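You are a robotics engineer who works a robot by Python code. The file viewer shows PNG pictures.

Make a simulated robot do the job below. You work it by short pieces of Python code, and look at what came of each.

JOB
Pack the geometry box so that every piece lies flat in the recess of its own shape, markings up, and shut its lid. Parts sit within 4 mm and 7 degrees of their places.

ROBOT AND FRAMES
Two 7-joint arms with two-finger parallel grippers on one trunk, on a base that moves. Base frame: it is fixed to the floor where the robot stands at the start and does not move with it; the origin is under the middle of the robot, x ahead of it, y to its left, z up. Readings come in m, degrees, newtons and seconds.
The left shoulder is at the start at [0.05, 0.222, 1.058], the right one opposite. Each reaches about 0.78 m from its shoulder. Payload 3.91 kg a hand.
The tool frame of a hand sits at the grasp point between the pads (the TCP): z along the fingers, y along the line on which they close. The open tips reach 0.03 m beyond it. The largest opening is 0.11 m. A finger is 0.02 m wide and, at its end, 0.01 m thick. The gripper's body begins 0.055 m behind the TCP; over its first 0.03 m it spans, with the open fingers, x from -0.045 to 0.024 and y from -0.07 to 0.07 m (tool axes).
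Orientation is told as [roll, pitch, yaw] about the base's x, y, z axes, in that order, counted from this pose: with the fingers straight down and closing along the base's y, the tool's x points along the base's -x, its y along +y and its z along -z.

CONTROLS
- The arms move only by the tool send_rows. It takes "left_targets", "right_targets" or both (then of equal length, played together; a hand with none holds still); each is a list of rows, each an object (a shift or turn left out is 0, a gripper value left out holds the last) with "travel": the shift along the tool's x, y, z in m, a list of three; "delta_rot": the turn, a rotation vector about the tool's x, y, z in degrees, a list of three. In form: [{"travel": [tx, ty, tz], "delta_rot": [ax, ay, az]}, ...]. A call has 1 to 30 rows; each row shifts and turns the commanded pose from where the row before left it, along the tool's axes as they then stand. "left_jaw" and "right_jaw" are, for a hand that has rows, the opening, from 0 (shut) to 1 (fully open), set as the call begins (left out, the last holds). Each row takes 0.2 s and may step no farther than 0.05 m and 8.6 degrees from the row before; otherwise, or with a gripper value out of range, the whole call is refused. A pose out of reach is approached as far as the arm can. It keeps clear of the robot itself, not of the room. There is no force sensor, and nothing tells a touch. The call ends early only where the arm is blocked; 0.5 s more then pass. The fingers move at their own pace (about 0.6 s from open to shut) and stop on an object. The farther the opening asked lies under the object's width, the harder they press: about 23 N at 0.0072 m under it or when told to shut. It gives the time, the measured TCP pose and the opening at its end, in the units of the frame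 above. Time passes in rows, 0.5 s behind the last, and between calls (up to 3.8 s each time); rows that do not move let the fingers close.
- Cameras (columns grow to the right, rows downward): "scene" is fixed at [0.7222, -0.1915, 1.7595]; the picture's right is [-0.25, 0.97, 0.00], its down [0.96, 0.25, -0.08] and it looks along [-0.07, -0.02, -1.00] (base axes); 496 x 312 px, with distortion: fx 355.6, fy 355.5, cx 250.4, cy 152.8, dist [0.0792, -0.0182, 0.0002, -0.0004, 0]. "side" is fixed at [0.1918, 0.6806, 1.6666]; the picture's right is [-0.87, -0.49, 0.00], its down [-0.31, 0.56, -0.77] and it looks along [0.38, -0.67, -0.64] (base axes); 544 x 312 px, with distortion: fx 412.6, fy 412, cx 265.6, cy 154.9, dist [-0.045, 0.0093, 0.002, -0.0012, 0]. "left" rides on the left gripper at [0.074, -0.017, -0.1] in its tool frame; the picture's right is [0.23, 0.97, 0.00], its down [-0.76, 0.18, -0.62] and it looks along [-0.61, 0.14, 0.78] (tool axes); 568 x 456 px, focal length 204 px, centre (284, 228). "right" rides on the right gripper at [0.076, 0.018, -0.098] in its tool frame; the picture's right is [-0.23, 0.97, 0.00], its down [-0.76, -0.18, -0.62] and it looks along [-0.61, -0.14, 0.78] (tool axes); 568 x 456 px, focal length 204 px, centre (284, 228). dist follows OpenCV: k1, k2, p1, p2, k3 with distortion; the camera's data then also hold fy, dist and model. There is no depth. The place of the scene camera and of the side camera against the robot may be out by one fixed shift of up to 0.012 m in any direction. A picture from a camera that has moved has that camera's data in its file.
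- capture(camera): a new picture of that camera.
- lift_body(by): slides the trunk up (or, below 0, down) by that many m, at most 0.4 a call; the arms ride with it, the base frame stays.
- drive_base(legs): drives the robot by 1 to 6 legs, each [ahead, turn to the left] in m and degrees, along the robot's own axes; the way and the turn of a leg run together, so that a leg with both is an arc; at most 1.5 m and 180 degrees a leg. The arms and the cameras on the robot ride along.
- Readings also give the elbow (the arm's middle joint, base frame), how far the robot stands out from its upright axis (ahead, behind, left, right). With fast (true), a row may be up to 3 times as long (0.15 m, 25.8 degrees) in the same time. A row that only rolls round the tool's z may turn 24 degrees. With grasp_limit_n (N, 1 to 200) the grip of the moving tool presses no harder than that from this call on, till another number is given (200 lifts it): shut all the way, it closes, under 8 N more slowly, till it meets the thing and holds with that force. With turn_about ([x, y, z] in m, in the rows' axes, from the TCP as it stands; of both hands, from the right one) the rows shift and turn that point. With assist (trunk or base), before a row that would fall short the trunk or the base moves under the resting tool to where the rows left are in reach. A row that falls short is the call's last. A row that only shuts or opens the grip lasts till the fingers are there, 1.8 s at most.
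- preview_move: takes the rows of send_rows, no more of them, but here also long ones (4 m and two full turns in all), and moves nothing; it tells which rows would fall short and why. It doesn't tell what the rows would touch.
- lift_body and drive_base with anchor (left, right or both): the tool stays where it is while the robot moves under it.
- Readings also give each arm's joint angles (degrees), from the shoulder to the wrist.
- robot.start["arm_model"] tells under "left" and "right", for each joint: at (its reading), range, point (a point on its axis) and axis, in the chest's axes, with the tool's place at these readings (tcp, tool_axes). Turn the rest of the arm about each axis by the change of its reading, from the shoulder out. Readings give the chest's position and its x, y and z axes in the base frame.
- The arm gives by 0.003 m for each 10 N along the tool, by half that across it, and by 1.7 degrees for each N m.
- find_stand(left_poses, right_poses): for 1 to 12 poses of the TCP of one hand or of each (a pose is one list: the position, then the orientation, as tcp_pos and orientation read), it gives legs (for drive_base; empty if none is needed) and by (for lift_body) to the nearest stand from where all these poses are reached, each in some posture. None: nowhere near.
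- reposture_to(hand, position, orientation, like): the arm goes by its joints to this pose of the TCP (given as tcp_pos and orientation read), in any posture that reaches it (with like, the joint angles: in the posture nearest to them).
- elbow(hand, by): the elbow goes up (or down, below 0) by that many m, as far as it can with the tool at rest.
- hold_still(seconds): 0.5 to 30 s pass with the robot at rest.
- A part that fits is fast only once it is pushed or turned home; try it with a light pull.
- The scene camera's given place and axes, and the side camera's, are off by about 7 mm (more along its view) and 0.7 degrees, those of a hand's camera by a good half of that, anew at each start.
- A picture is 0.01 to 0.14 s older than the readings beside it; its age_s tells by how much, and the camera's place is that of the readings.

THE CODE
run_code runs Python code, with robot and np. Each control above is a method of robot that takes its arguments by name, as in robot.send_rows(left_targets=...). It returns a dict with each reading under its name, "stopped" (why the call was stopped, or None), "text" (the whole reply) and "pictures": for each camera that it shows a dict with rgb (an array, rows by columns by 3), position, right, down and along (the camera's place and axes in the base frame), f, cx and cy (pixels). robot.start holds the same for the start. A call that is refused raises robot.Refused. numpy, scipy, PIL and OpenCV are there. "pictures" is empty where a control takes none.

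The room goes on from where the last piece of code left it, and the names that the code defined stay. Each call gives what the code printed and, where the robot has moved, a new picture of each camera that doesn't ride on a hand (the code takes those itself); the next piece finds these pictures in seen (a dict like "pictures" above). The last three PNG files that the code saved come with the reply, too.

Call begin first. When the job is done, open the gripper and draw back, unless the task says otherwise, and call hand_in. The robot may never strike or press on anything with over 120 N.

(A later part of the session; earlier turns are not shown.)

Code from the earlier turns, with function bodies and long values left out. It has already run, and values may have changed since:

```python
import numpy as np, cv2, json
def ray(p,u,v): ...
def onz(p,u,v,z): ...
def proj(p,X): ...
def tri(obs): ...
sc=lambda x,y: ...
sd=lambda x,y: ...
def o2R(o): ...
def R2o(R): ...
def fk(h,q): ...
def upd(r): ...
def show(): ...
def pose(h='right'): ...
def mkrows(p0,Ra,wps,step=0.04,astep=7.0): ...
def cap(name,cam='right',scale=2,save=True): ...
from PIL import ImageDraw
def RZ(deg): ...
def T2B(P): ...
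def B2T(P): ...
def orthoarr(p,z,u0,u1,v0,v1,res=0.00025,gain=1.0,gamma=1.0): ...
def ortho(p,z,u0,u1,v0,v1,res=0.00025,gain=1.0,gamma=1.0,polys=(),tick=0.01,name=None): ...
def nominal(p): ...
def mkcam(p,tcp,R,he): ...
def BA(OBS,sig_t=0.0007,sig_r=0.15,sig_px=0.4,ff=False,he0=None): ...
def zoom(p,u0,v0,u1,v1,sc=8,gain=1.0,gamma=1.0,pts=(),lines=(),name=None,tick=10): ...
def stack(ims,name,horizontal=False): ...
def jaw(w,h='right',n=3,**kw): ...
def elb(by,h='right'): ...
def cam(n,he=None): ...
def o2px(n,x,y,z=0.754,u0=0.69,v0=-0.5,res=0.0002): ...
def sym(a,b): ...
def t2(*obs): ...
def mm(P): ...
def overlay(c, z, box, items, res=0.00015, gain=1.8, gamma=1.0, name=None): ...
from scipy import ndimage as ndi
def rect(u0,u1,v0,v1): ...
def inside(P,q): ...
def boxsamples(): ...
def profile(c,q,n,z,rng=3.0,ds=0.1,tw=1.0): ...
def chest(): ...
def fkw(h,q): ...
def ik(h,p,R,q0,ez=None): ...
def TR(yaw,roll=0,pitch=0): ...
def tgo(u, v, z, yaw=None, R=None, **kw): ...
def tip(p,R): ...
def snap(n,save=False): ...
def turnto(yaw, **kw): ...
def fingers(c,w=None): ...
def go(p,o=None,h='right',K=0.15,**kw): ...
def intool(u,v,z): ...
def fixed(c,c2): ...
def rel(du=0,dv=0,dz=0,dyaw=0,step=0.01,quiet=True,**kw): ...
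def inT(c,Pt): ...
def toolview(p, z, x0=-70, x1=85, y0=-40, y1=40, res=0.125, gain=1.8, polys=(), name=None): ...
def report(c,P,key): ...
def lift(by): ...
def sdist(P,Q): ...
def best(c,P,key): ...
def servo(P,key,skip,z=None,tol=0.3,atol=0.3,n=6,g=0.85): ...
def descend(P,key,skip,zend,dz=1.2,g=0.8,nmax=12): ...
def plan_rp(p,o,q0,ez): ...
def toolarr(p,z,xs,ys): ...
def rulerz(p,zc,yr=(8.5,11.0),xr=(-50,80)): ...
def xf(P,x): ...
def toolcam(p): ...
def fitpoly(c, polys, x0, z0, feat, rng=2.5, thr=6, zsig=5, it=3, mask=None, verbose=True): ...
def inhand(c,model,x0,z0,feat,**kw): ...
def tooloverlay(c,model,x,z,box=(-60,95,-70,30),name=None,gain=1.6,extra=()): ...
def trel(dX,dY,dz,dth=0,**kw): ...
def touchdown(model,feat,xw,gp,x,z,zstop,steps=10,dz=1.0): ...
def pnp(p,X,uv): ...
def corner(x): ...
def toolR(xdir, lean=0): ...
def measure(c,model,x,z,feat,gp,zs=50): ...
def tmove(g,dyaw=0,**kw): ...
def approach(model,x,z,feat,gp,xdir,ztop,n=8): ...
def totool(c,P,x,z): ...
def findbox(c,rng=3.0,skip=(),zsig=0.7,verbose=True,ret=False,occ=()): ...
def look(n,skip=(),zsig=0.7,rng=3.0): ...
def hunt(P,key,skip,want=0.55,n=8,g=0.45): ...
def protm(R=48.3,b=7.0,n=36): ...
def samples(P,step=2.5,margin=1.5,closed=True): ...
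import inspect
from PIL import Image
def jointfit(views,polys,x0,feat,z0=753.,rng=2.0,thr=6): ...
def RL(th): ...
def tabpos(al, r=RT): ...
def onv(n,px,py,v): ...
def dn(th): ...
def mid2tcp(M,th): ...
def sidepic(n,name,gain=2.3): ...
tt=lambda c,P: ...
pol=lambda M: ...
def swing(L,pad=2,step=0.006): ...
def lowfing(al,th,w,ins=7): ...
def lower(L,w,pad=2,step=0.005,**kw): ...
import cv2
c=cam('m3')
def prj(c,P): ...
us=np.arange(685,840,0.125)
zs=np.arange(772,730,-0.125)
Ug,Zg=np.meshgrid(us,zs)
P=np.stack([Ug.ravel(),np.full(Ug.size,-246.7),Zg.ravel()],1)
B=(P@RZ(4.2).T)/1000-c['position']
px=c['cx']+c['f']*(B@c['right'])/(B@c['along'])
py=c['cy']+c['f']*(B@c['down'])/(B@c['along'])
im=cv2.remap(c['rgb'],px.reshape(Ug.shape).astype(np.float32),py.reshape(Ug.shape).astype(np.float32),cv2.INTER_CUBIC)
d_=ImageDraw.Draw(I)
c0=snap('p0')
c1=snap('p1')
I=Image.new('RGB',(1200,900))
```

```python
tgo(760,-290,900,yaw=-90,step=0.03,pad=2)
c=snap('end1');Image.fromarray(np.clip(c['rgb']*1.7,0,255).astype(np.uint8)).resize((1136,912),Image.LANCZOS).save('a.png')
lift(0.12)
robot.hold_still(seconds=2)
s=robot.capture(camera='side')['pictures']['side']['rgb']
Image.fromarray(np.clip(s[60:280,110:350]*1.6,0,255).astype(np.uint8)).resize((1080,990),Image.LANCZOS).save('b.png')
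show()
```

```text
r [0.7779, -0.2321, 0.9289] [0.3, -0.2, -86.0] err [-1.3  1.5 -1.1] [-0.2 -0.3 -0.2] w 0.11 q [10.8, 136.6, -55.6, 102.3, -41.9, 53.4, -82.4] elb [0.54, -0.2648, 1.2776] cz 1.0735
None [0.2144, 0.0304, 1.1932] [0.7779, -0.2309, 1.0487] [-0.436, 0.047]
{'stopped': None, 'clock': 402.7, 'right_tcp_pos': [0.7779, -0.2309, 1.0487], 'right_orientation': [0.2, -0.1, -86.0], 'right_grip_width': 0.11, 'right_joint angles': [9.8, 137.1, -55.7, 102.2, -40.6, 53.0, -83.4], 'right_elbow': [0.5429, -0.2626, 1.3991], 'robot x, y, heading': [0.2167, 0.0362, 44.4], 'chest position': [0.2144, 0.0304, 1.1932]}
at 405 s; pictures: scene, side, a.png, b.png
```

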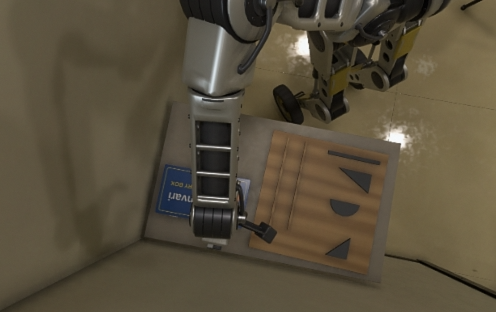

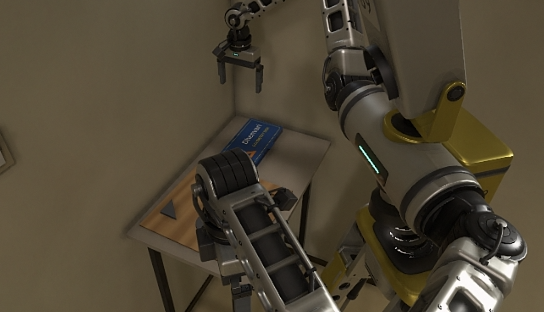

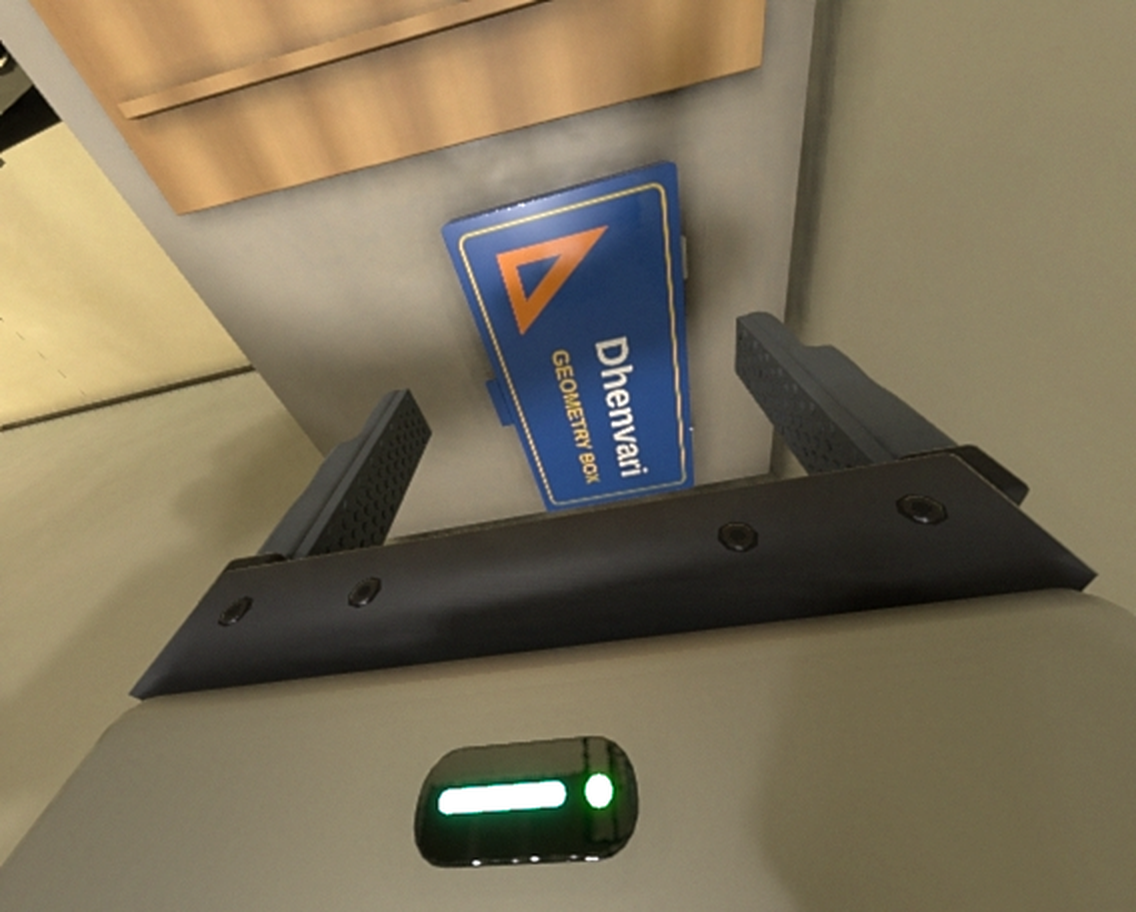

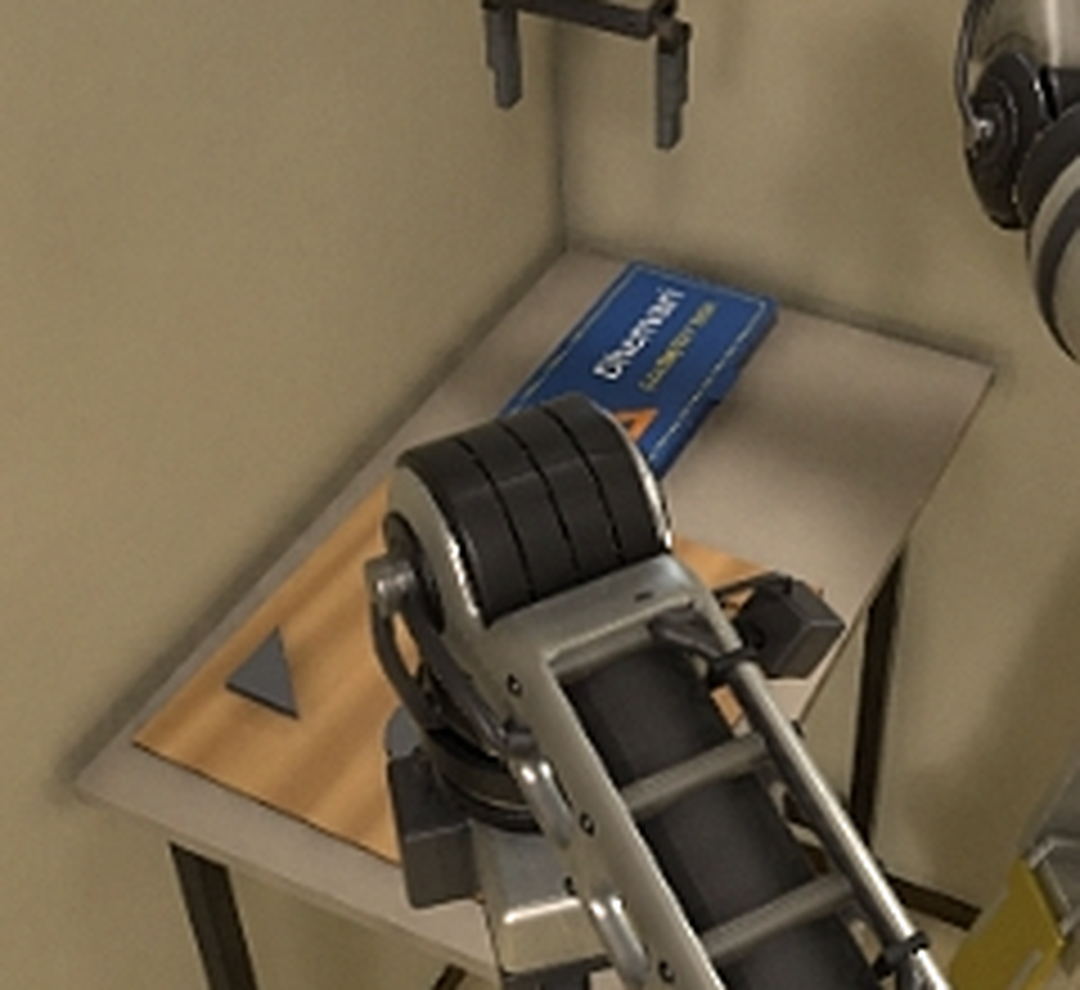

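Request:
hand_in()

```text
Handed in.
```

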